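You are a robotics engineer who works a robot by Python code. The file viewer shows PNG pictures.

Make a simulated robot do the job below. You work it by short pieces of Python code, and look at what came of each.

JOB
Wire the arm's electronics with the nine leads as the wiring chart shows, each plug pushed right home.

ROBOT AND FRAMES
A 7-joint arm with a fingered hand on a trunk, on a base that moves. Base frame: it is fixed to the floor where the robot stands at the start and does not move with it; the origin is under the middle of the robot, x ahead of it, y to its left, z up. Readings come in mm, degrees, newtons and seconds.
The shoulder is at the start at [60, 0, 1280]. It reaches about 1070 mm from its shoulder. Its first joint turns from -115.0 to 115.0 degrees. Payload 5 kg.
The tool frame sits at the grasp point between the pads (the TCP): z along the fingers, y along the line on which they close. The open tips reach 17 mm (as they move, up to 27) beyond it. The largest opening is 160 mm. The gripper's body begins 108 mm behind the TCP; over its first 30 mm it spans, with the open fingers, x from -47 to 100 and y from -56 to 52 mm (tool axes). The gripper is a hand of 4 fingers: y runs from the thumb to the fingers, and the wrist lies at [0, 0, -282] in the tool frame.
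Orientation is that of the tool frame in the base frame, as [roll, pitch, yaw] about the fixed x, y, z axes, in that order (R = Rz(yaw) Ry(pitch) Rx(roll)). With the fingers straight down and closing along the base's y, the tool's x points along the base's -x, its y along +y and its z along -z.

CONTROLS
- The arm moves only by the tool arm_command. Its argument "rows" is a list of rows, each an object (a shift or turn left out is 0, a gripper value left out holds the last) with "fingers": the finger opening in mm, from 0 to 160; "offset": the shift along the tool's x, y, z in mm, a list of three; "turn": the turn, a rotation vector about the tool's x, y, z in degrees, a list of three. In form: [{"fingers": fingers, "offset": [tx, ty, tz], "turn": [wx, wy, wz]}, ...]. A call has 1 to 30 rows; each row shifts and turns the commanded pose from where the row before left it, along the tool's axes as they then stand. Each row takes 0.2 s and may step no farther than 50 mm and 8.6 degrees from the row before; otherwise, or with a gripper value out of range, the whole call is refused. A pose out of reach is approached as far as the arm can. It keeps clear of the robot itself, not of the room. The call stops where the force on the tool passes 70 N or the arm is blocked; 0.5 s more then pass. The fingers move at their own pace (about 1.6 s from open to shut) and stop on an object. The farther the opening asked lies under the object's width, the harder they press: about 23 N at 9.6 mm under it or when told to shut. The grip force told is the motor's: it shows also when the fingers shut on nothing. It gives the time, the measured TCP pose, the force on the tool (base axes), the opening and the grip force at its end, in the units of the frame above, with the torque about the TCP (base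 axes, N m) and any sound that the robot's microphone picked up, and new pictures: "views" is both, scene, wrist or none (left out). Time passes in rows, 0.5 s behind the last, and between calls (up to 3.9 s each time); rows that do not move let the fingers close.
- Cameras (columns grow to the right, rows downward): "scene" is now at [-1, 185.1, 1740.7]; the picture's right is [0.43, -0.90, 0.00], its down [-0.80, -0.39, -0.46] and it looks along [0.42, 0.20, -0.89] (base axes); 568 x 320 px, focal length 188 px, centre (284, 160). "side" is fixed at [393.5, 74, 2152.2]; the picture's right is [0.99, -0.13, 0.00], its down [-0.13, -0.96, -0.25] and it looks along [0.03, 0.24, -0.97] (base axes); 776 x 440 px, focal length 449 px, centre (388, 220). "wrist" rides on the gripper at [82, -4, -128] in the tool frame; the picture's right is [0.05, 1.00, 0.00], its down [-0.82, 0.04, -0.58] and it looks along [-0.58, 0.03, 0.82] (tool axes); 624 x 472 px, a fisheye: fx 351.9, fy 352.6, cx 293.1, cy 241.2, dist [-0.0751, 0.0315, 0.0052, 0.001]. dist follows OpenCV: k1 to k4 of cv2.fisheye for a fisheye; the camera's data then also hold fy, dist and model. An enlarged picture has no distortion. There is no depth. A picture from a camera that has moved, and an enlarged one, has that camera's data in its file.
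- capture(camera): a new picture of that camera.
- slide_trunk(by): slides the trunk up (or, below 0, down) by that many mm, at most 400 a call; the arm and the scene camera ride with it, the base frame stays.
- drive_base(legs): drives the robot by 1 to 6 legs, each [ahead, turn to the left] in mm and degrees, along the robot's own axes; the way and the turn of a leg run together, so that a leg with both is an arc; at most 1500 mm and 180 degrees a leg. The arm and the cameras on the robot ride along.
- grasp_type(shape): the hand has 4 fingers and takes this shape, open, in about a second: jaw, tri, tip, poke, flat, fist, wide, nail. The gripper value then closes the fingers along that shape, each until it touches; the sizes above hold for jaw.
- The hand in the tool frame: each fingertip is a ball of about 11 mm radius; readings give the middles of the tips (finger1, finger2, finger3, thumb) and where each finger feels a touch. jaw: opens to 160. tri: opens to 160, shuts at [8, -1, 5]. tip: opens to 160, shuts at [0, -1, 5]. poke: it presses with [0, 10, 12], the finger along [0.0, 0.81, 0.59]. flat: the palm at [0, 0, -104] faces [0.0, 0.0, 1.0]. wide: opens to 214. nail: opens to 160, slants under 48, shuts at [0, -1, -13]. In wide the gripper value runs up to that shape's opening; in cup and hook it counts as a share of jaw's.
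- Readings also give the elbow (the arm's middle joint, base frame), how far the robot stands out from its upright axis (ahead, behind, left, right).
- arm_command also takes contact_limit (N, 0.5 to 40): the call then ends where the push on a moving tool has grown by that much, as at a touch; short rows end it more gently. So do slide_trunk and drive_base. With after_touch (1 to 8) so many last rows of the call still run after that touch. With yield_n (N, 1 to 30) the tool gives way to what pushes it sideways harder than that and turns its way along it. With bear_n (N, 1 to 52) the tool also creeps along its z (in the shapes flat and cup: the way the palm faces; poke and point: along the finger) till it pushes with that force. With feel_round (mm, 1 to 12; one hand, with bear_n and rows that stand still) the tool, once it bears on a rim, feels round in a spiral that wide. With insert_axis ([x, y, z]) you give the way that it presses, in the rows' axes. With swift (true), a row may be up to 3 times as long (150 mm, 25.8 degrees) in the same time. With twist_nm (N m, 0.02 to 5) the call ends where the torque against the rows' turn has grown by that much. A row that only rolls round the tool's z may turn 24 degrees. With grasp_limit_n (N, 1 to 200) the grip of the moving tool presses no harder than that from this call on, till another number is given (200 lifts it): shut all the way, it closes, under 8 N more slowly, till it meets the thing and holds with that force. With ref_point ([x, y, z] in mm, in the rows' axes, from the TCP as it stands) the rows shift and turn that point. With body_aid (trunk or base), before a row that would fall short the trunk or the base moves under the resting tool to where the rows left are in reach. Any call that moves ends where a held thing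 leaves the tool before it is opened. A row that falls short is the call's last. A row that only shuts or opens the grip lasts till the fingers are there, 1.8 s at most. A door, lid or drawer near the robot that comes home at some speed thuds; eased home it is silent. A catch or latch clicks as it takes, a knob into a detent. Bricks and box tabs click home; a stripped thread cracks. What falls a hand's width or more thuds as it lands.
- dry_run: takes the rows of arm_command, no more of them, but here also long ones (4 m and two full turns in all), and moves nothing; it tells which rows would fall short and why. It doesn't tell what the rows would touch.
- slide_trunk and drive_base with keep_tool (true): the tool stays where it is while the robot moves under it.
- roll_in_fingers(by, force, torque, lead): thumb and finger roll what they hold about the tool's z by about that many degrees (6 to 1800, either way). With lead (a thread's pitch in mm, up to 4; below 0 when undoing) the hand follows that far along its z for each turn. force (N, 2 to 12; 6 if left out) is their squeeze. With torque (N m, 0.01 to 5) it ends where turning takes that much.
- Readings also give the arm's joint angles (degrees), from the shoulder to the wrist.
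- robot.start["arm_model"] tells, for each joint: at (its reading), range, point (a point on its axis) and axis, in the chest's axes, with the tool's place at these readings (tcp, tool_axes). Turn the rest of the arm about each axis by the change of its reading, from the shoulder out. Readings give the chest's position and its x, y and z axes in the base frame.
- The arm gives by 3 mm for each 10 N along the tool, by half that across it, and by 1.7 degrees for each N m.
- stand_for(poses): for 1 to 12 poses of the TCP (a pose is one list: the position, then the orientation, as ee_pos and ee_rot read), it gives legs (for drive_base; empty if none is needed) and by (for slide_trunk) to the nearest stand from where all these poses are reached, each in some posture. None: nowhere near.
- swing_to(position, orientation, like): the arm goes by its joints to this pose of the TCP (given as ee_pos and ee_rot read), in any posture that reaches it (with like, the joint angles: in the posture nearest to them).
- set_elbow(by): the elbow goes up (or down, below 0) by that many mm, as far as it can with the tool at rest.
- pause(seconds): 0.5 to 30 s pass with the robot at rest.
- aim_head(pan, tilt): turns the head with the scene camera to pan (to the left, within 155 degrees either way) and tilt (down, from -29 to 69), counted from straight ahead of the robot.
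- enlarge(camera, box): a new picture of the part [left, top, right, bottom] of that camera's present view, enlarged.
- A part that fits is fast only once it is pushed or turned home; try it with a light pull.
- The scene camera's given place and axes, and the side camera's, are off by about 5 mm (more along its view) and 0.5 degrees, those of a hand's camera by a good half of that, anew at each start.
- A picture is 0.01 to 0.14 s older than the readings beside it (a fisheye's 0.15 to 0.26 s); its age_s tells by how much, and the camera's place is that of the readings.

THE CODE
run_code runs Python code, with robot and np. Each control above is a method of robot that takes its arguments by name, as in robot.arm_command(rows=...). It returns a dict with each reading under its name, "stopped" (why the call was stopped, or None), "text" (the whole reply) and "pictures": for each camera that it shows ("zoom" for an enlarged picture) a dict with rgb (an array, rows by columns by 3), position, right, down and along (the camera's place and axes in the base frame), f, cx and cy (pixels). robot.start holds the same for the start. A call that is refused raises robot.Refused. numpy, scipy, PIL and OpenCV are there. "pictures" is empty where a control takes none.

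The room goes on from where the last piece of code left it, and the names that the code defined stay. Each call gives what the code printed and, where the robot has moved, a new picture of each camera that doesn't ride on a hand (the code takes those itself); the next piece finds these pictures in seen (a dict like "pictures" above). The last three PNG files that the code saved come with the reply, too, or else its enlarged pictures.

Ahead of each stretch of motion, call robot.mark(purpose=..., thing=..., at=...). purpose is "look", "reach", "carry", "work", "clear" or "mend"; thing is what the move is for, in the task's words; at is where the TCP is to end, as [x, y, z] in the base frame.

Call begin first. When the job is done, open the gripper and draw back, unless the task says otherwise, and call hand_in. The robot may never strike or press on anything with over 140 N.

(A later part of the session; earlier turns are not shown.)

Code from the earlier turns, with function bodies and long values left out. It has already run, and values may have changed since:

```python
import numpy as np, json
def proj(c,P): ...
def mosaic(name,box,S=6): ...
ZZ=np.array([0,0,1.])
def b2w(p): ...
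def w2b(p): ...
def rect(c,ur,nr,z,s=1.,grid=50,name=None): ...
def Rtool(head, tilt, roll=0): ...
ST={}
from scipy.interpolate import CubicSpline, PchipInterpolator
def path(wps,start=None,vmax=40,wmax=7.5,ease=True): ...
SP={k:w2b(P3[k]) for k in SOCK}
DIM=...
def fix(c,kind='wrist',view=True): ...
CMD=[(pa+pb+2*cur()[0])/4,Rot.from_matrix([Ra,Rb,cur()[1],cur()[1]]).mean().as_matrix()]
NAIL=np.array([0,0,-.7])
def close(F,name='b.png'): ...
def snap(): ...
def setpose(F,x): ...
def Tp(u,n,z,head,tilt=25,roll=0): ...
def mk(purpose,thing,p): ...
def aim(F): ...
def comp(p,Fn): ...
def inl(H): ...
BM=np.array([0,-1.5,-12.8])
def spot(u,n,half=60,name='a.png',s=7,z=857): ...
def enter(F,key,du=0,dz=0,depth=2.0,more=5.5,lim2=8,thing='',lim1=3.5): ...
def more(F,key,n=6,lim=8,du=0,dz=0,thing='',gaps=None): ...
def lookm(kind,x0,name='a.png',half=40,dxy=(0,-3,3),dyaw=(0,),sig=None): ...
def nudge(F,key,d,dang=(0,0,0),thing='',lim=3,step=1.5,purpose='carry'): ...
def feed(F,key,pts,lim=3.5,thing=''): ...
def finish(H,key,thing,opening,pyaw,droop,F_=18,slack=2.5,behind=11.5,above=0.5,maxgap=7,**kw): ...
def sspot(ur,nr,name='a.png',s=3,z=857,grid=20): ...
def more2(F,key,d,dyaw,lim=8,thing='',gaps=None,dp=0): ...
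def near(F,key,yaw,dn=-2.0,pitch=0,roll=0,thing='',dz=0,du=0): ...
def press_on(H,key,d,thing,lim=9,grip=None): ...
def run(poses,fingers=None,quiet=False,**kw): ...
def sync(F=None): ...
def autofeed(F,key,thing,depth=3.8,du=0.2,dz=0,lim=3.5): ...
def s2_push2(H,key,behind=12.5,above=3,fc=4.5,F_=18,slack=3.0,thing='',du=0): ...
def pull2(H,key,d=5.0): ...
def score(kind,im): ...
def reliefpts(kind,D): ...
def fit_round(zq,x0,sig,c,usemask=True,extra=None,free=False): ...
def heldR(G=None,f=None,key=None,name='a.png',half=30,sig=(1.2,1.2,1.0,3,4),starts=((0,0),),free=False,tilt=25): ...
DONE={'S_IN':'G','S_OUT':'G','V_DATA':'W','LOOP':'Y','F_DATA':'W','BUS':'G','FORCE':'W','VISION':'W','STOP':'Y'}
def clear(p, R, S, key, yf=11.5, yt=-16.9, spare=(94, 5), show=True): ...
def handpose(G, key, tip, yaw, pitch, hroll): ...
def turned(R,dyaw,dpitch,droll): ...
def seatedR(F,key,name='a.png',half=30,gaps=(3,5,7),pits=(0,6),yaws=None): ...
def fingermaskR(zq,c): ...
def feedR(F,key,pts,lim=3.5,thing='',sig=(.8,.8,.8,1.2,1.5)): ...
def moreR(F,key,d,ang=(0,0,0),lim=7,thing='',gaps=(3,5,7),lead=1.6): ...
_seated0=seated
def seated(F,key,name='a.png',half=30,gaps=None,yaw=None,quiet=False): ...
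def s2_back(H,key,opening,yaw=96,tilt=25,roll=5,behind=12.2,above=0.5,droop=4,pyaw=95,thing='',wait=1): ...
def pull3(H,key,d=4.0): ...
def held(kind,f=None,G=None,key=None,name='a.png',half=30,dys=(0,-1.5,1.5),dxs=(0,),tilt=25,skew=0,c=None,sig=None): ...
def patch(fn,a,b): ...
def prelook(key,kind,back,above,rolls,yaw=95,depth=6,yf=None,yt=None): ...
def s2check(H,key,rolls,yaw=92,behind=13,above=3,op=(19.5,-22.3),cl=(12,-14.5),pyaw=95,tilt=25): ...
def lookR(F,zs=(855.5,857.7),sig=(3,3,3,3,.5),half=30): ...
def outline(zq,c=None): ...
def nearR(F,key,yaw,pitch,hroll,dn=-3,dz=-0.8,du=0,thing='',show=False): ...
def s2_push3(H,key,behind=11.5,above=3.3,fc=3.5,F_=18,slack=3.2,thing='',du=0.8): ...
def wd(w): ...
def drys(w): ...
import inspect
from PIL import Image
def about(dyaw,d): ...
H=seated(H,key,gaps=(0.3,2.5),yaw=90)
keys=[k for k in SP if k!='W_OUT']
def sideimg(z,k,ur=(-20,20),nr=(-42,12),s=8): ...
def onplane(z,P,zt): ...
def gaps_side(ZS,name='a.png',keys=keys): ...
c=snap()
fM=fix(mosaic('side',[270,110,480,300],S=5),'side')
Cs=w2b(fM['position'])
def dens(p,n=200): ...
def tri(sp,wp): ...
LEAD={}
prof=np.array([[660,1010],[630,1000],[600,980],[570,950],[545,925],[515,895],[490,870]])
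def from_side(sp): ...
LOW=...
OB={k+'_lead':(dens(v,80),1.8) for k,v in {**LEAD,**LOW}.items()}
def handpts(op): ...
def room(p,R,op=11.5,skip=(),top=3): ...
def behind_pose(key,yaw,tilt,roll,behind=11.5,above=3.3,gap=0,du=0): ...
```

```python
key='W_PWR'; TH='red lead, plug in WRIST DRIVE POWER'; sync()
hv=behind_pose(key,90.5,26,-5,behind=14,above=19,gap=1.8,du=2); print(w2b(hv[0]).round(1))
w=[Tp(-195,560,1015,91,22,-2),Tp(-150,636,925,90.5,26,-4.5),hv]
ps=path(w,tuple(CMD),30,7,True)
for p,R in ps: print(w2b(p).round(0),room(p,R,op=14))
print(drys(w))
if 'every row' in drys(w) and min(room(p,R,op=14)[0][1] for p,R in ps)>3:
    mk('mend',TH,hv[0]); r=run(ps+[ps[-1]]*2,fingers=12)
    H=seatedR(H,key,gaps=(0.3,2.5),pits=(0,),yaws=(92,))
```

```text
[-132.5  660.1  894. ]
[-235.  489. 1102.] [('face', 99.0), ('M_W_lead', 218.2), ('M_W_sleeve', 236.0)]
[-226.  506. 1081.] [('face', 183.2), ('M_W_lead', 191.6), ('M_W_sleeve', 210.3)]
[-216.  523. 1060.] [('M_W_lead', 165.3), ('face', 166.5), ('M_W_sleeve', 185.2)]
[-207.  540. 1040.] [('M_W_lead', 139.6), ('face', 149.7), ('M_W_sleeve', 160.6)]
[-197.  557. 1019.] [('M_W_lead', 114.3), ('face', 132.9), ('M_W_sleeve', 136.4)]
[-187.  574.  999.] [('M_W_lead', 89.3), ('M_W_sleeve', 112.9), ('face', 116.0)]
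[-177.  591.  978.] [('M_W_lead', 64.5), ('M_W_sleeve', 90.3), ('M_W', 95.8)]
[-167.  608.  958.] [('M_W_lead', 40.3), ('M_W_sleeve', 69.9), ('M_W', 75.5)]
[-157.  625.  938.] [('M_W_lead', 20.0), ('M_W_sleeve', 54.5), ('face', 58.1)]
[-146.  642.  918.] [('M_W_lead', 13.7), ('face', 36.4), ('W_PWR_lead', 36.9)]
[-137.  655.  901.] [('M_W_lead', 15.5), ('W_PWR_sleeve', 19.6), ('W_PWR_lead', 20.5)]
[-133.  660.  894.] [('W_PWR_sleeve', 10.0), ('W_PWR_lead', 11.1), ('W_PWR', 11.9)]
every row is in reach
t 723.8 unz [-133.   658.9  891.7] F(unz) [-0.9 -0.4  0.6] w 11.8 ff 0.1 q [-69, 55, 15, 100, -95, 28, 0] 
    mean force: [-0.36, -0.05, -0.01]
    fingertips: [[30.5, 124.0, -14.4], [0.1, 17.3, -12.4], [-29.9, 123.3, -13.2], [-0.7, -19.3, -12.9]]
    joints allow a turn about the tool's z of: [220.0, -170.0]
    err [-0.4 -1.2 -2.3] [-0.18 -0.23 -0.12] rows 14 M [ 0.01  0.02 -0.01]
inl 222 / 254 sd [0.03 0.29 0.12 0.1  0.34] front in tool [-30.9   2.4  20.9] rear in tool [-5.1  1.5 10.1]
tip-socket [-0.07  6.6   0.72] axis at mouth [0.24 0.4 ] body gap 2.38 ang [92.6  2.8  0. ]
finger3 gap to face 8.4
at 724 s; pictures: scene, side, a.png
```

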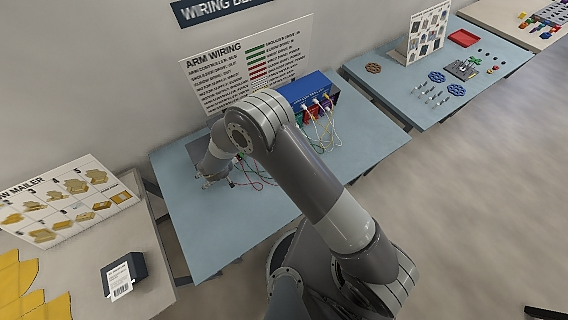

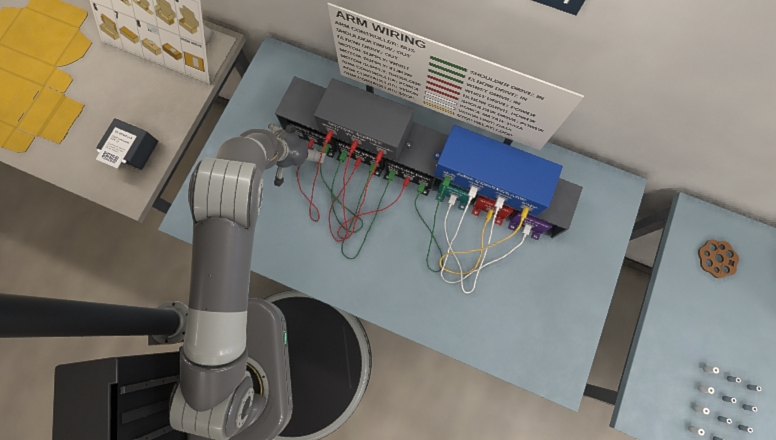

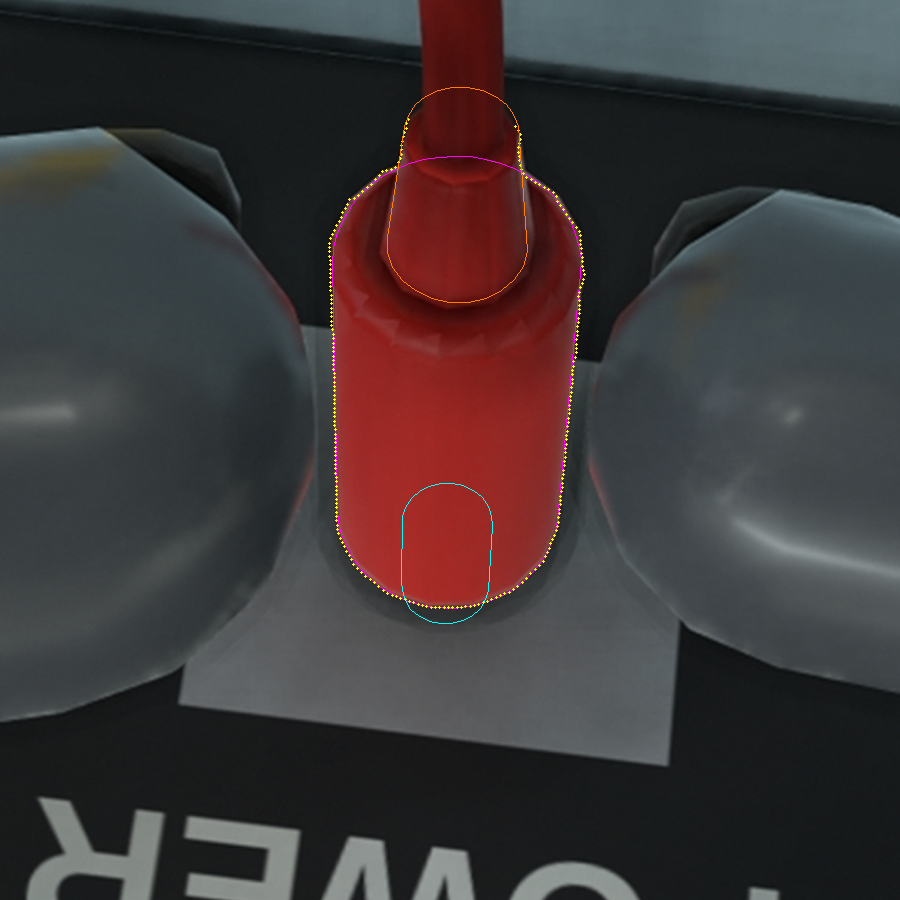

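```python
def down_behind(H,key,thing,behind=12,above=4.3,yaw=None,pyaw=91):
    p,R=H['tcp']; b=H['P']-H['R'][:,0]*(H['D']['L']+behind); sh=b+ZZ*above-R@BM-p; print('down by',w2b(sh).round(1))
    p0,R0=CMD; mk('mend',thing,p0+sh)
    ps=path([(p0+sh*[.9,.9,.4],R0),(p0+sh,R0)],(p0,R0),5,3,False); ps+=[ps[-1]]
    r=run(ps,contact_limit=4); gap=H['S'][1]-w2b(H['P'])[1]
    G=seated(H,key,yaw=pyaw,gaps=(max(.3,gap-1),gap+.5)); close(G); return G
H=down_behind(H,key,TH,pyaw=92.5)
```

```text
down by [ -1.    2.6 -14.8]
t 725.2 unz [-134.1  662.2  878.2] F(unz) [ 0.1 -0.6 -0.4] w 11.8 ff 0.1 q [-70, 57, 15, 98, -96, 27, 1] 
    fingertips: [[30.5, 124.0, -14.4], [0.1, 17.3, -12.4], [-29.9, 123.3, -13.2], [-0.7, -19.3, -12.9]]
    joints allow a turn about the tool's z of: [220.0, -170.0]
    err [-0.6 -0.5 -1. ] [-0.18 -0.23 -0.12] rows 5 M [-0.   -0.01 -0.01]
inl 177 / 184 sd [0.03 0.33 0.12 0.1  0.32] front in tool [-32.7  -0.    6.2] rear in tool [-7.1 -0.9 -5.1]
tip-socket [-0.2   7.15  0.37] axis at mouth [0.11 0.13] body gap 1.84 ang [92.5  1.9  0. ]
finger3 gap to face 3.1
at 725 s; pictures: scene, side, a.png, b.png
```

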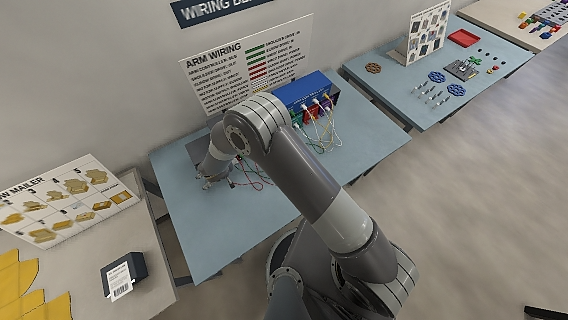

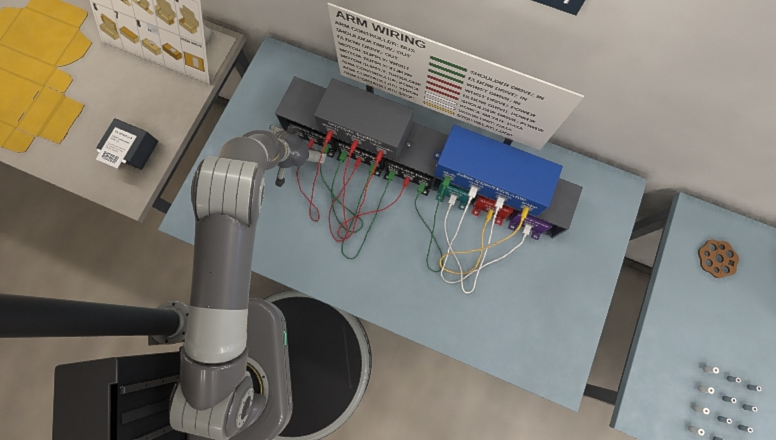

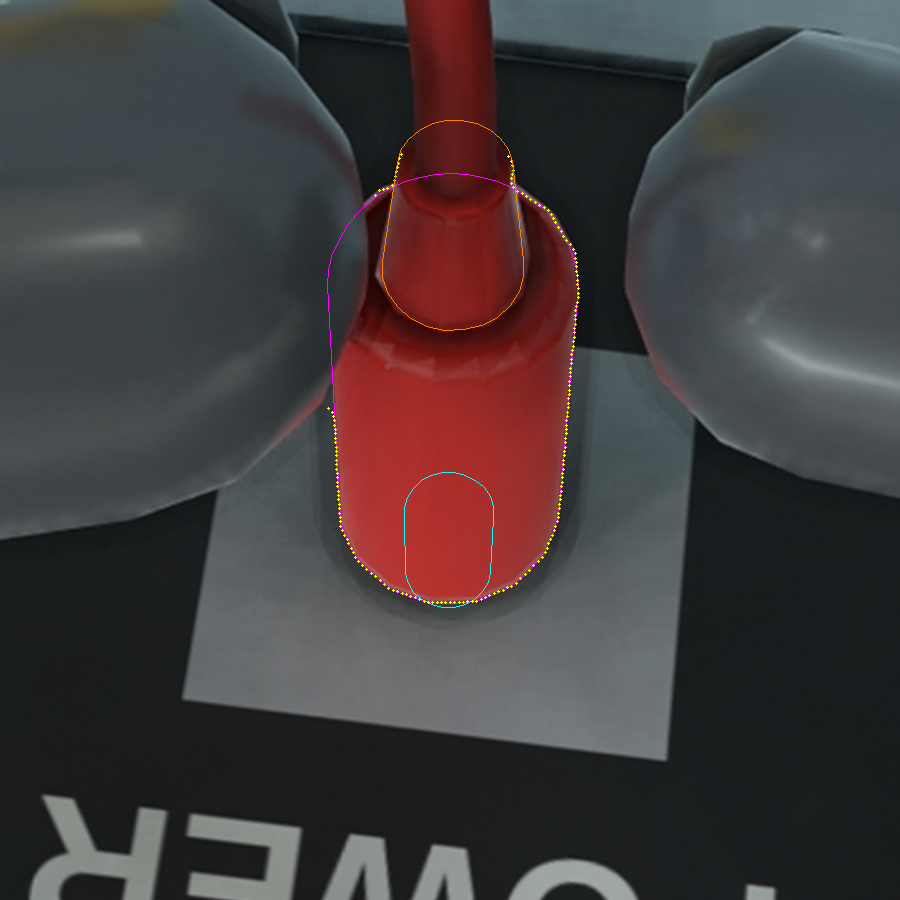

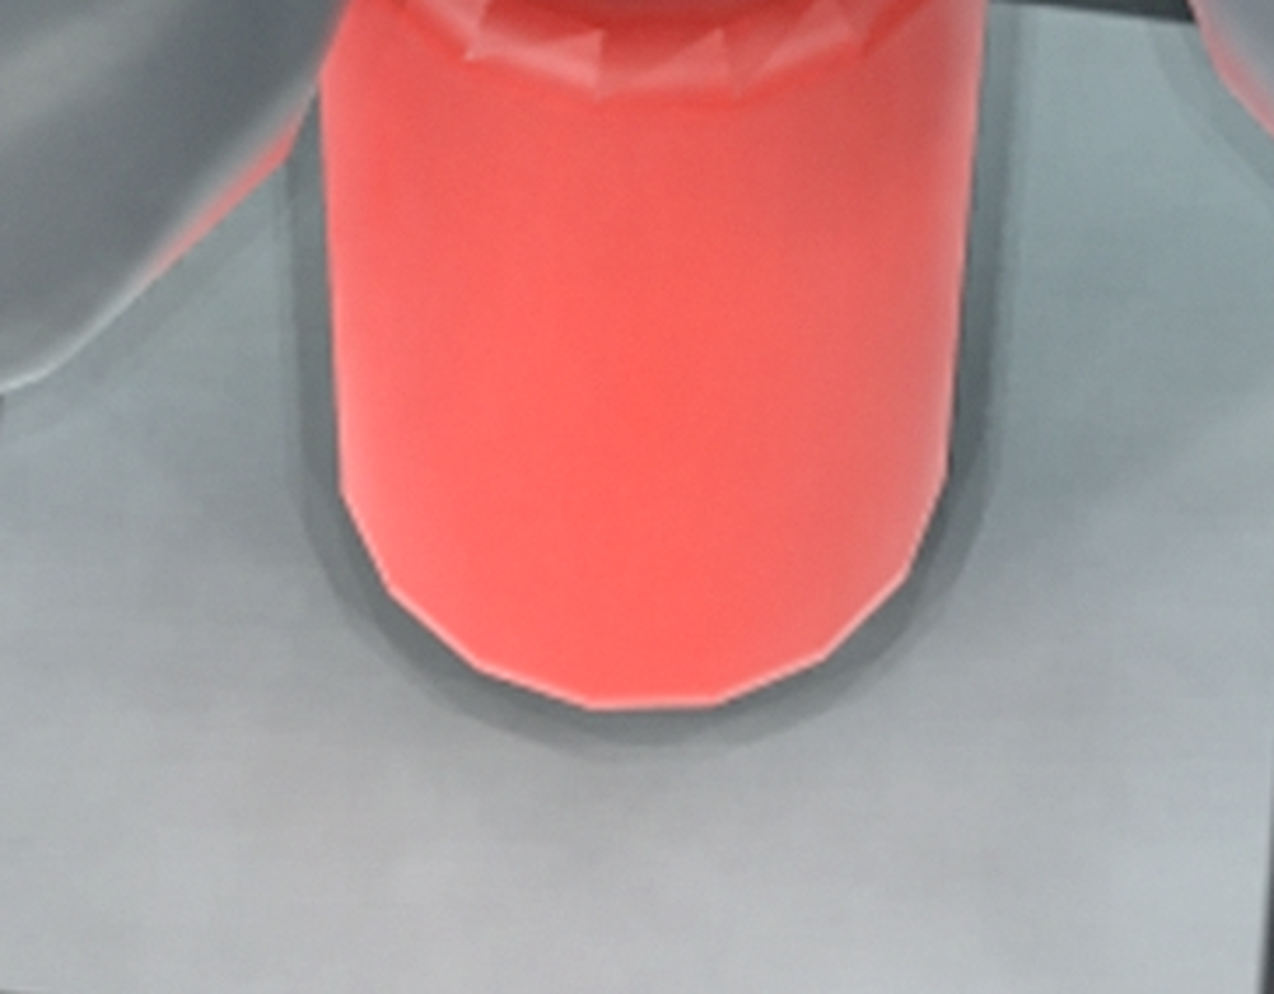

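```python
_mk=mk
def mk(purpose,thing,at): return _mk('mend' if purpose=='work' else purpose,thing,at)
OPEN=12
H=s2_push3(H,key,thing=TH,du=0.3,F_=20,slack=3.6,above=3.6); print(H['snap'])
```

```text
shift [ 0.1 -1.8 -0.6] straighten [-1.3  0.   1.4] gap 1.8
closed 4.2 0.1 [[29.9, 121.4, -12.4], [0.1, 13.0, -12.0], [-30.5, 122.8, -14.1], [0.1, -13.5, -14.4]] None
t 728.4 unz [-134.   663.8  877.7] F(unz) [  1.4 -16.3  -1. ] w 4.7 ff 0.1 q [-69, 57, 15, 98, -94, 28, -1] 
    fingertips: [[30.6, 122.4, -11.9], [0.4, 13.3, -10.9], [-30.2, 125.3, -14.5], [0.0, -14.1, -14.7]]
    touch: [-, -, -, [-6.4, -4.8, -3.2]]
    joints allow a turn about the tool's z of: [220.0, -170.0]
    err [-0.9 -8.4 -3.3] [-0.18 -0.23 -0.22] rows 8 M [ 0.06  0.01 -0.04]
inl 99 / 102 sd [0.04 0.39 0.16 0.34 3.57] front in tool [-33.9   0.6   6.2] rear in tool [-7.2  1.5 -2.1]
tip-socket [ 0.08 10.21  1.59] axis at mouth [-0.03  0.07] body gap -1.31 ang [89.4  8.4  0. ]
finger3 gap to face 1.0
False
at 728 s; pictures: scene, side, a.png, b.png
```

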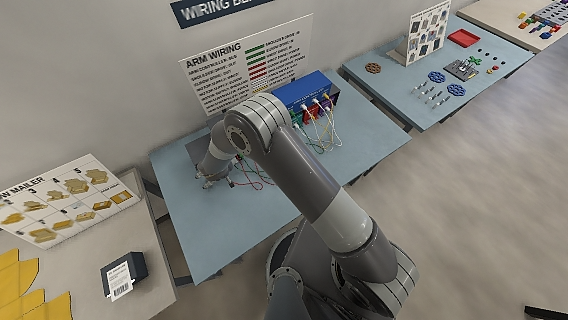

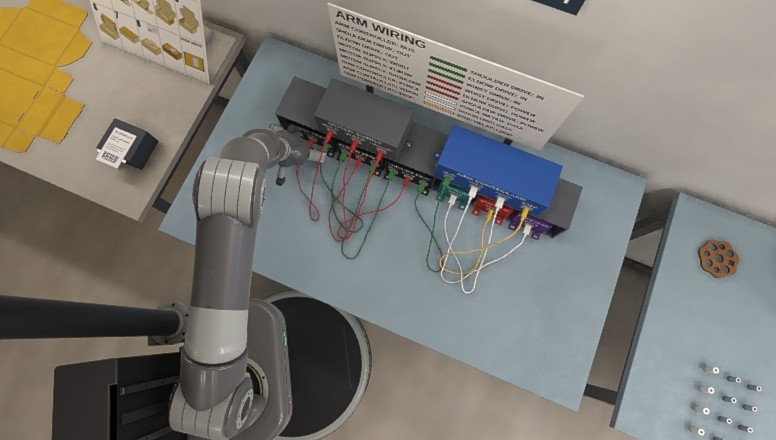

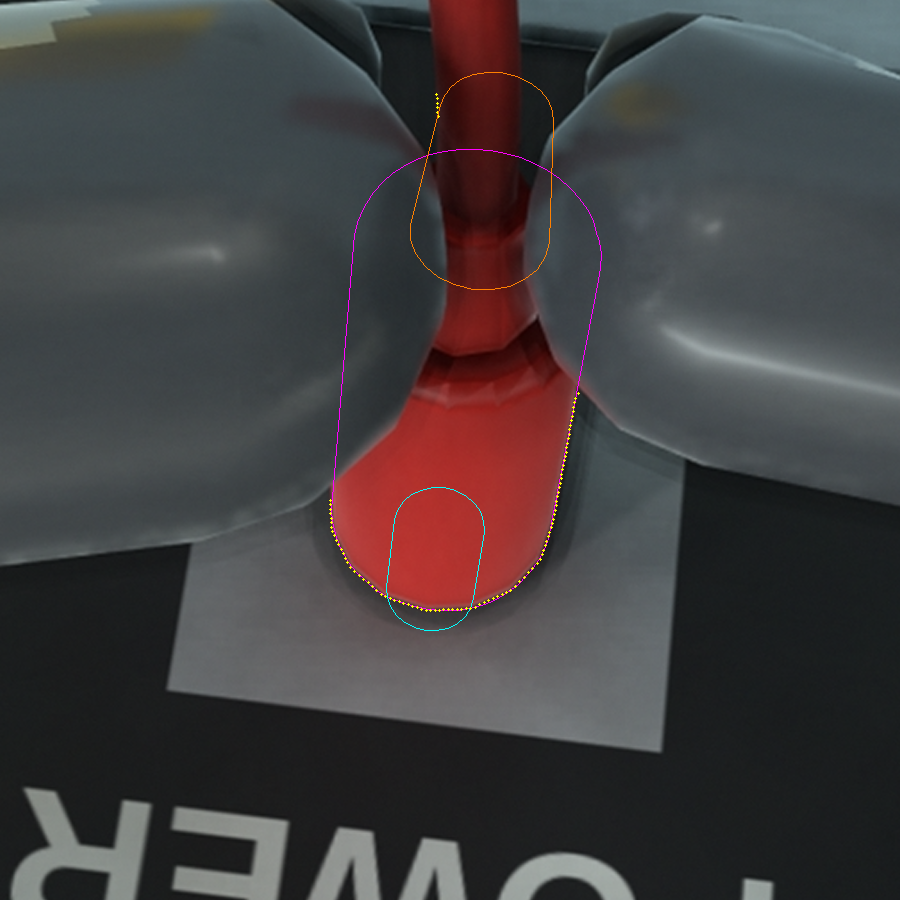

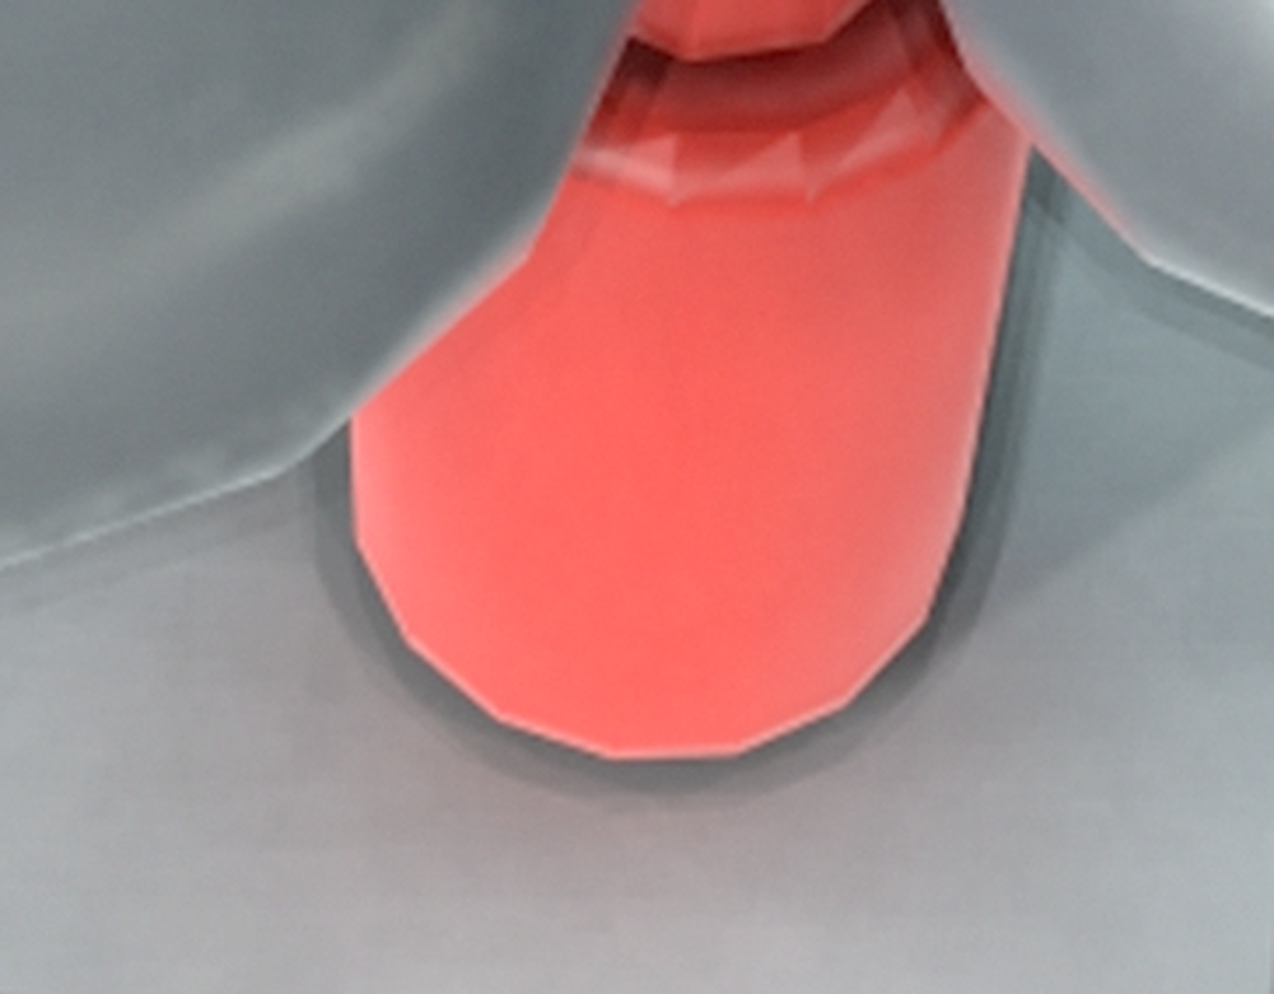

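```python
def letgo(H,key,thing,up=16,opening=13,yaw=90):
    Fb=w2b(ST['contact_force']); p,R=CMD; e=-comp(p,max(0,-Fb[1]))*[.8,1.15,1]+[0,-1.5,0]
    mk('clear',thing,p+b2w(e+[0,-4,up]))
    ps=[(p+b2w(e*.6),R),(p+b2w(e),R),(p+b2w(e+[0,-1,1]),R),(p+b2w(e+[0,-2.5,up*.5]),R),(p+b2w(e+[0,-4,up]),R)]; ps+=[ps[-1]]
    r=run(ps,fingers=[ST['gripper_width']]*0+[opening]*len(ps)); return seated(H,key,yaw=yaw,gaps=(0.3,2.5))
H=letgo(H,key,TH)
```

```text
t 730.0 unz [-134.4  664.2  893.2] F(unz) [-0.6 -0.1 -0.3] w 13.1 ff 0.1 q [-69, 55, 16, 99, -94, 28, -2] 
    fingertips: [[30.6, 122.4, -11.9], [0.1, 16.7, -10.6], [-30.2, 125.3, -14.5], [0.4, -20.7, -13.3]]
    joints allow a turn about the tool's z of: [220.0, -170.0]
    err [-0.3  3.  -3. ] [-0.08 -0.22 -0.12] rows 6 M [ 0.02 -0.05 -0.01]
inl 229 / 240 sd [0.03 0.26 0.12 0.09 0.29] front in tool [-27.    0.7  21.1] rear in tool [-1.8  0.4  8.9]
tip-socket [-0.2   9.12  0.15] axis at mouth [-0.01  0.18] body gap -0.12 ang [91.2 -0.2  0. ]
finger3 gap to face 2.9
at 730 s; pictures: scene, side, a.png
```

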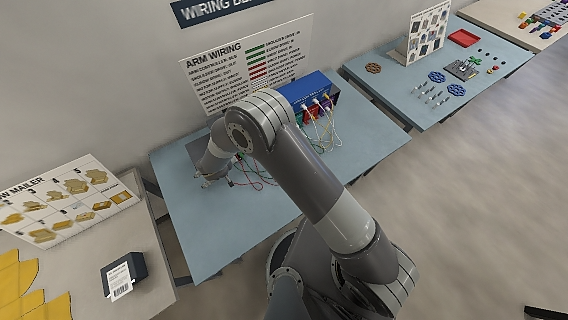

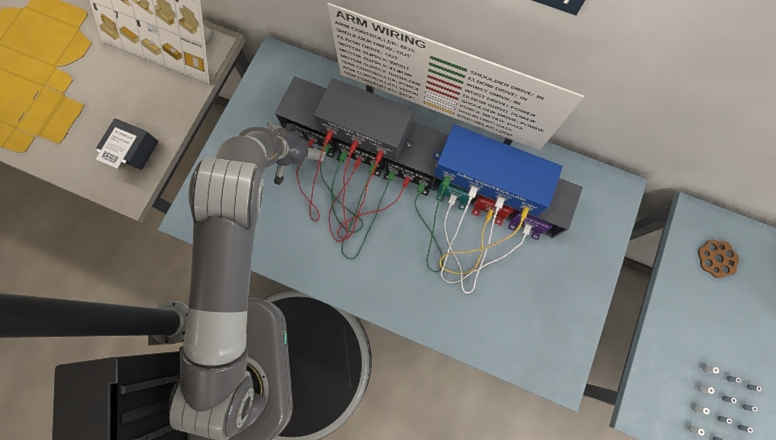

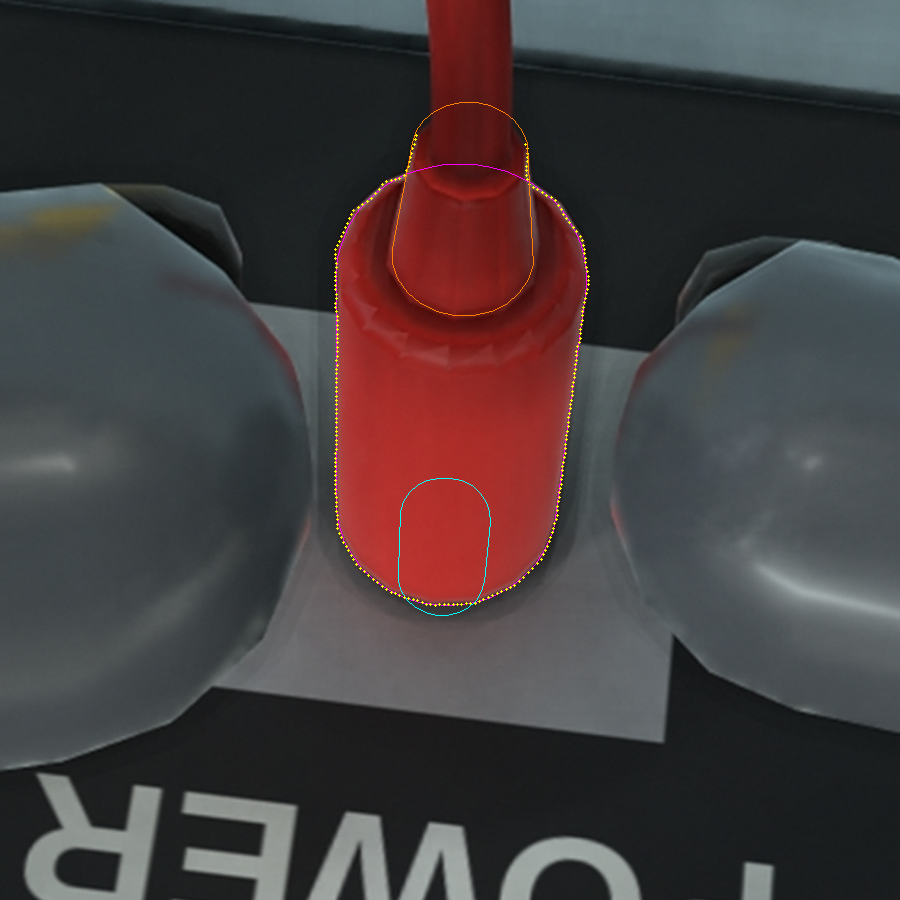

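```python
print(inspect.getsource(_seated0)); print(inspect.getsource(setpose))
FG=dict(kind='G',D=DIM['G'],x=np.r_[SP['W_IN'],92,0,0.]); setpose(FG,FG['x'])
try: HG=seated(FG,'W_IN',gaps=(0.3,1.5),yaw=92.5)
except Exception as e:
    import traceback; traceback.print_exc()
```

```text
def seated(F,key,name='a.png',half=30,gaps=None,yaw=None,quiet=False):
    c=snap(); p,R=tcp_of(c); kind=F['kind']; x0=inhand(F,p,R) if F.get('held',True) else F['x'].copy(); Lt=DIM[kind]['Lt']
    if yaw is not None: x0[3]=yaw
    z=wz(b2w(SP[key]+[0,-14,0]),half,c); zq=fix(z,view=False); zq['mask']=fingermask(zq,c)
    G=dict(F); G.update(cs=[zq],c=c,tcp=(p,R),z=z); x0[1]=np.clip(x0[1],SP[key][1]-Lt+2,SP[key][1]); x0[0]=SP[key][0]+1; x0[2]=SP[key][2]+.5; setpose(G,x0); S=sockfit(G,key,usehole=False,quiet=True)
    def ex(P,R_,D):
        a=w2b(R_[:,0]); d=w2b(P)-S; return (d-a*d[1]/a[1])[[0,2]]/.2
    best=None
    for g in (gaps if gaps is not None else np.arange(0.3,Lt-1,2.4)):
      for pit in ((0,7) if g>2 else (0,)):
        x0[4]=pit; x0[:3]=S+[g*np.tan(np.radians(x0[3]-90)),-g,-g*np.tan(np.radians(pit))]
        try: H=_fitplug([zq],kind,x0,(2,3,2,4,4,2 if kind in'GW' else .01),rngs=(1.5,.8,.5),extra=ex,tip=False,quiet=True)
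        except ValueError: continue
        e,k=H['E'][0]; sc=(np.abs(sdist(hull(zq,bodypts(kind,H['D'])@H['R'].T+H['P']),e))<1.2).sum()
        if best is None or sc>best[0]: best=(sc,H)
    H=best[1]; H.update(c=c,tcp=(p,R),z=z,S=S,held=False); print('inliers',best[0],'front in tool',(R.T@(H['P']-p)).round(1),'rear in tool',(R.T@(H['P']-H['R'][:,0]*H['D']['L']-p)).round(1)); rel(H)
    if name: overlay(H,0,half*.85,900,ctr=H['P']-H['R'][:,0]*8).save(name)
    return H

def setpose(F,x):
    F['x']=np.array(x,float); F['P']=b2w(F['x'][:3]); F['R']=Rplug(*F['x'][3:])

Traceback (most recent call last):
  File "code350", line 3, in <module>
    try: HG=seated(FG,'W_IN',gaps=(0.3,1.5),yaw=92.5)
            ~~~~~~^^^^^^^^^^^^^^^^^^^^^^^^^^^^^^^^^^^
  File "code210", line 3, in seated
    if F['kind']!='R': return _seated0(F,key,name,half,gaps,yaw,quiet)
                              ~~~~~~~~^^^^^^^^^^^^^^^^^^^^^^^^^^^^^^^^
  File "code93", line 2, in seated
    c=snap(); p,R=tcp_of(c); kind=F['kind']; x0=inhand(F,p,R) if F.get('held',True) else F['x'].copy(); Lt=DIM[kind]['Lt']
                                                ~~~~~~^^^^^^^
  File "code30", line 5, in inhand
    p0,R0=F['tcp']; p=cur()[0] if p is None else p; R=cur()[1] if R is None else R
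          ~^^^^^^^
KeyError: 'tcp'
at 730 s; pictures: none, as the robot has not moved
```

```python
FG['held']=False
HG=seated(FG,'W_IN',gaps=(0.3,1.5),yaw=92.5)
sync(H)
hv=behind_pose('M_S',92.5,25,1,behind=14,above=17,gap=.5,du=1)
w=[Tp(-147,636,928,90.5,26,-4.5),Tp(-160,592,1000,91,25,-2),Tp(-110,580,1042,91.5,25,0),Tp(20,602,1048,92,25,1),Tp(82,642,1032,92.5,25,1),hv]
ps=path(w,tuple(CMD),34,7,True)
for p,R in ps: print(w2b(p).round(0),room(p,R,op=13))
print(drys(w))
for o in [(96,25,4),(96,30,4),(96,32,3),(98,30,3),(100,30,2),(100,35,2),(98,35,3)]:
    k='S_IN'; print(k,o,'open',room(*behind_pose(k,*o,above=4.3,behind=12.5,gap=1),op=12,skip=(k,),top=4),'| push',room(*behind_pose(k,*o,above=3.8,behind=10),op=5,skip=(k,),top=4))
```

```text
inliers 22 front in tool [-23.4 -45.3  24.9] rear in tool [  1.3 -48.3  11.9]
tip-socket [-1.2  10.95 -0.45] axis at mouth [0.06 0.04] body gap 0.96 ang [96.6 -2.5  1. ]
finger3 gap to face 2.9
[-139.  653.  906.] [('M_W_lead', 15.5), ('face', 22.0), ('W_PWR_sleeve', 24.0)]
[-148.  634.  930.] [('M_W_lead', 10.6), ('face', 44.0), ('M_W_sleeve', 46.7)]
[-154.  616.  956.] [('M_W_lead', 26.1), ('M_W_sleeve', 57.6), ('M_W', 63.7)]
[-159.  600.  983.] [('M_W_lead', 49.7), ('M_W_sleeve', 75.2), ('M_W', 80.8)]
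[-156.  588. 1012.] [('M_W_lead', 66.7), ('M_W_sleeve', 87.6), ('M_W', 92.7)]
[-133.  582. 1033.] [('M_W_lead', 69.2), ('M_W_sleeve', 87.7), ('face', 91.5)]
[-103.  580. 1043.] [('M_W_lead', 68.9), ('M_W_sleeve', 86.5), ('face', 88.6)]
[ -71.  583. 1045.] [('M_W_lead', 65.1), ('M_E_lead', 79.7), ('M_W_sleeve', 81.9)]
[ -39.  588. 1047.] [('M_W_lead', 63.4), ('M_E_lead', 65.4), ('M_W_sleeve', 78.8)]
[  -8.  595. 1048.] [('M_E_lead', 56.2), ('M_W_lead', 65.2), ('M_E_sleeve', 73.2)]
[  23.  603. 1048.] [('M_E_lead', 54.0), ('M_S_lead', 66.2), ('face', 66.9)]
[  51.  617. 1044.] [('M_E_lead', 44.4), ('M_S_lead', 49.6), ('face', 53.3)]
[  76.  636. 1035.] [('M_S_lead', 30.7), ('M_S_sleeve', 32.9), ('face', 35.0)]
[  90.  653. 1024.] [('M_S_sleeve', 16.9), ('M_S_lead', 17.6), ('face', 17.7)]
[  94.  661. 1017.] [('face', 10.0), ('M_S_sleeve', 10.1), ('M_S_lead', 11.7)]
every row is in reach
S_IN (96, 25, 4) open [('BUS_lead', -2.1), ('S_PWR_lead', 1.4), ('S_PWR_sleeve', 2.8), ('BUS_sleeve', 7.8)] | push [('BUS_lead', -2.0), ('S_PWR_sleeve', 1.0), ('S_PWR_lead', 1.3), ('S_PWR', 5.2)]
S_IN (96, 30, 4) open [('BUS_lead', -2.4), ('S_PWR_lead', 1.3), ('S_PWR_sleeve', 2.9), ('S_PWR', 8.2)] | push [('BUS_lead', -2.5), ('S_PWR_sleeve', 1.1), ('S_PWR_lead', 1.3), ('S_PWR', 5.4)]
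S_IN (96, 32, 3) open [('BUS_lead', -0.6), ('S_PWR_lead', 0.6), ('S_PWR_sleeve', 2.5), ('S_PWR', 8.0)] | push [('BUS_lead', -0.8), ('S_PWR_lead', 0.6), ('S_PWR_sleeve', 0.7), ('S_PWR', 5.2)]
S_IN (98, 30, 3) open [('BUS_lead', -1.8), ('S_PWR_lead', 1.1), ('S_PWR_sleeve', 3.7), ('S_PWR', 9.2)] | push [('BUS_lead', -1.9), ('S_PWR_lead', 1.1), ('S_PWR_sleeve', 1.6), ('S_PWR', 6.4)]
S_IN (100, 30, 2) open [('BUS_lead', -2.0), ('S_PWR_lead', 0.9), ('S_PWR_sleeve', 4.6), ('S_PWR', 10.3)] | push [('BUS_lead', -2.2), ('S_PWR_lead', 1.0), ('S_PWR_sleeve', 2.3), ('S_PWR', 7.4)]
S_IN (100, 35, 2) open [('BUS_lead', -2.2), ('S_PWR_lead', 0.8), ('S_PWR_sleeve', 4.8), ('S_PWR', 10.4)] | push [('BUS_lead', -2.4), ('S_PWR_lead', 0.9), ('S_PWR_sleeve', 2.5), ('S_PWR', 7.6)]
S_IN (98, 35, 3) open [('BUS_lead', -1.9), ('S_PWR_lead', 1.0), ('S_PWR_sleeve', 3.8), ('S_PWR', 9.4)] | push [('BUS_lead', -2.1), ('S_PWR_lead', 1.0), ('S_PWR_sleeve', 1.7), ('S_PWR', 6.6)]
at 730 s; pictures: scene, side, a.png
```

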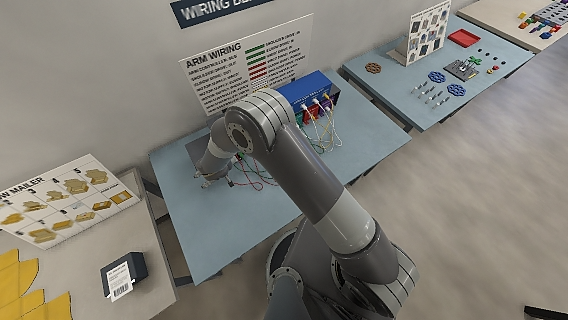

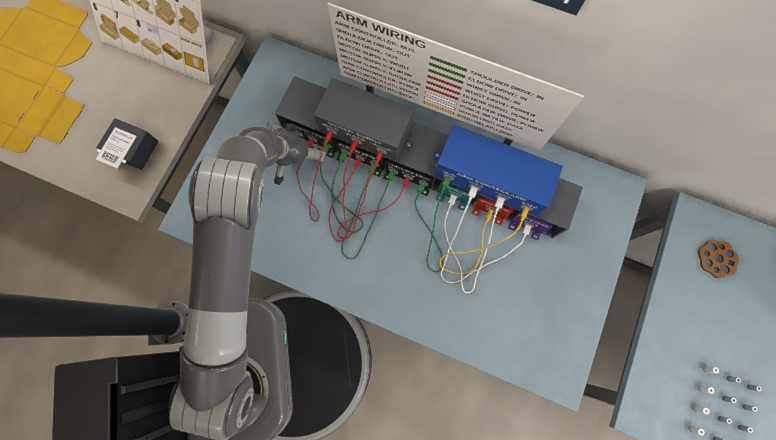

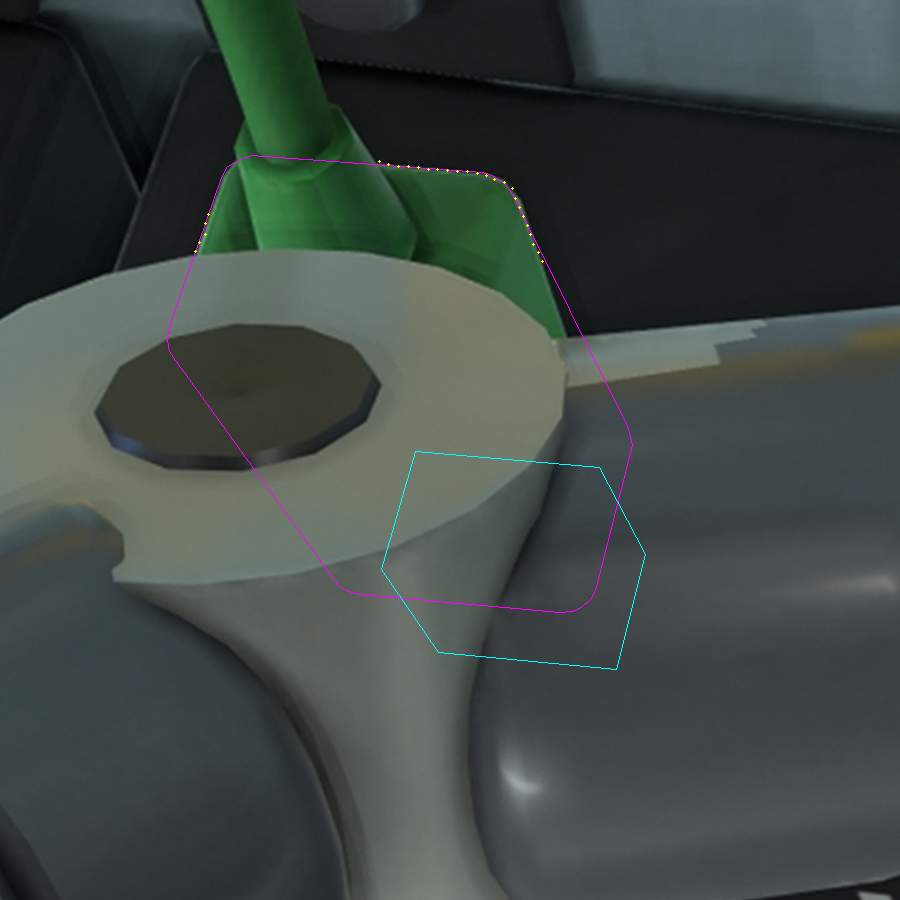

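```python
import glob,json,os
fs=sorted(glob.glob('18[34]*_zoom.png')+glob.glob('**/18[34]*_zoom.png',recursive=True)); fs=sorted(set(fs)); print(fs, os.getcwd())
if fs:
    im=Image.open(fs[-1]); print(im.info)
```

```text
['pics/1831_zoom.png', 'pics/1835_zoom.png', 'pics/1839_zoom.png', 'pics/1840_zoom.png', 'pics/1841_zoom.png', 'pics/1842_zoom.png', 'pics/1843_zoom.png', 'pics/1844_zoom.png', 'pics/1845_zoom.png', 'pics/1846_zoom.png', 'pics/1848_zoom.png'] /workdir/runs/start0
{}
at 730 s; pictures: none, as the robot has not moved
```

```python
im=Image.open('pics/1840_zoom.png'); im.load(); print(im.info, getattr(im,'text',None)); print(sorted(glob.glob('pics/1840*')))
sh=Image.new('RGB',(1248,624)); sh.paste(Image.open('pics/1840_zoom.png').rotate(180),(0,0)); sh.paste(Image.open('pics/1841_zoom.png').rotate(180),(624,0)); sh.save('a.png')
```

```text
{} {}
['pics/1840_zoom.json', 'pics/1840_zoom.png']
at 730 s; pictures: a.png
```

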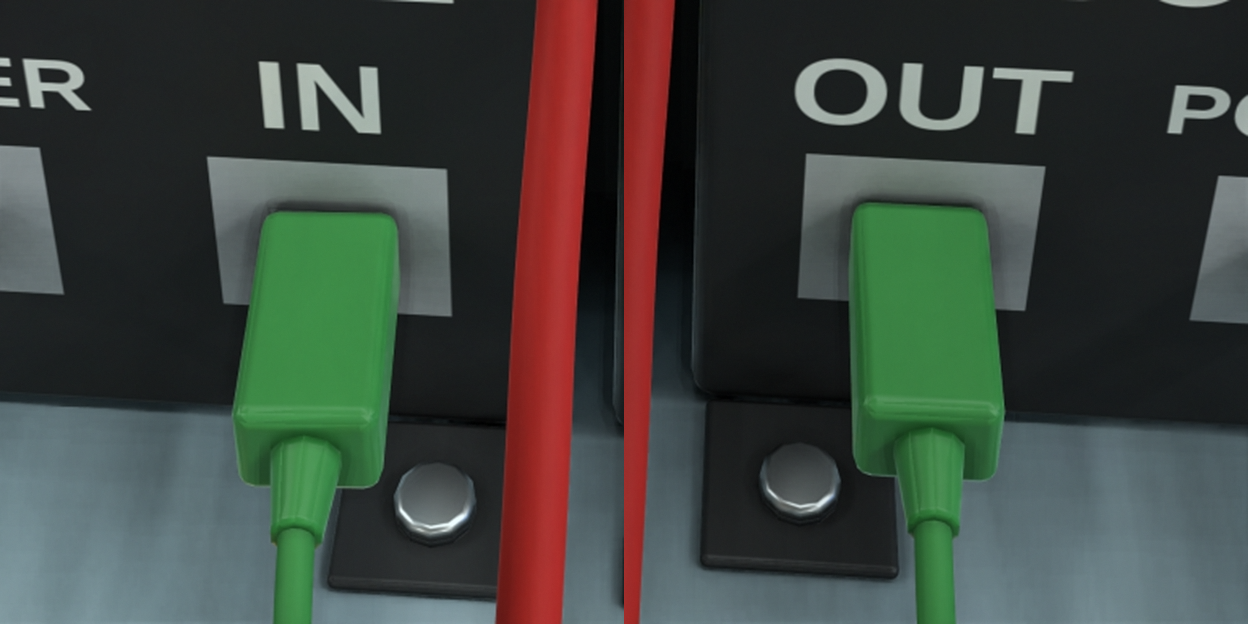

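```python
key='M_S'; TH='red lead, plug in MOTOR SUPPLY SHOULDER'
mk('mend',TH,hv[0]); r=run(ps+[ps[-1]]*2)
H=seatedR(H,key,gaps=(0.3,2.5),pits=(0,4),yaws=(91,))
```

```text
t 733.7 unz [  94.3  661.1 1018.4] F(unz) [ 1.   1.1 -0.2] w 13.1 ff 0.0 q [-26, 41, 34, 110, -64, 21, -55] 
    mean force: [0.35, 0.08, -0.31]
    fingertips: [[30.6, 122.4, -11.9], [0.1, 16.7, -10.6], [-30.2, 125.3, -14.5], [0.4, -20.7, -13.3]]
    joints allow a turn about the tool's z of: [340.0, -120.0]
    err [-0.1  0.2  1.7] [-0.09 -0.1   0.24] rows 17 M [ 0.01  0.01 -0.03]
inl 187 / 198 sd [0.04 0.26 0.12 0.1  0.34] front in tool [-30.   -2.5  21.9] rear in tool [-3.7 -2.2 12.2]
tip-socket [-0.1   8.23  0.71] axis at mouth [0.18 0.09] body gap 0.74 ang [92.   4.3  0. ]
finger3 gap to face 11.0
at 734 s; pictures: scene, side, a.png
```

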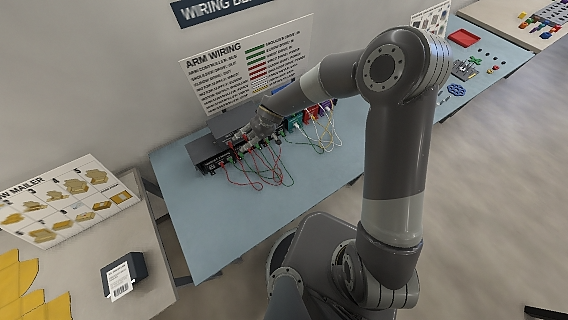

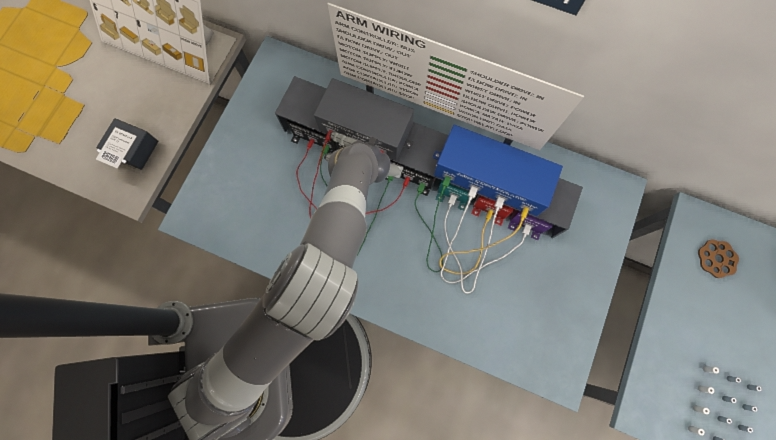

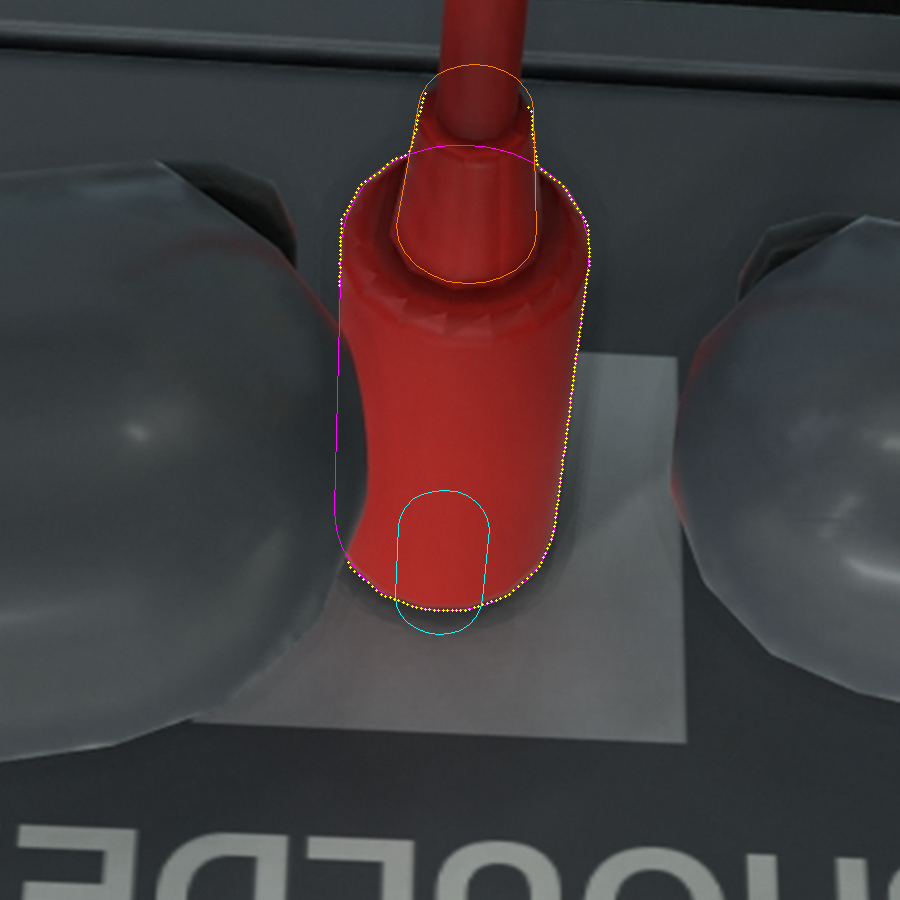

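```python
H=down_behind(H,key,TH,pyaw=92,above=3.6,behind=12)
```

```text
down by [  0.1   1.9 -18.5]
t 735.0 unz [ 93.6 660.2 999.8] F(unz) [-0.5  0.4 -0.1] w 13.1 ff 0.0 q [-28, 42, 31, 109, -66, 18, -51] 
    fingertips: [[30.6, 122.4, -11.9], [0.1, 16.7, -10.6], [-30.2, 125.3, -14.5], [0.4, -20.7, -13.3]]
    joints allow a turn about the tool's z of: [340.0, -120.0]
    err [-1.  -2.6  1.5] [-0.19 -0.19  0.1 ] rows 5 M [-0.02 -0.01  0.02]
inl 187 / 192 sd [0.03 0.3  0.11 0.1  0.32] front in tool [-36.   -3.5   3.6] rear in tool [-9.9 -2.9 -6.4]
tip-socket [-0.16  8.48  0.51] axis at mouth [ 0.08 -0.04] body gap 0.50 ang [91.6  3.7  0. ]
finger3 gap to face 8.6
at 735 s; pictures: scene, side, a.png, b.png
```

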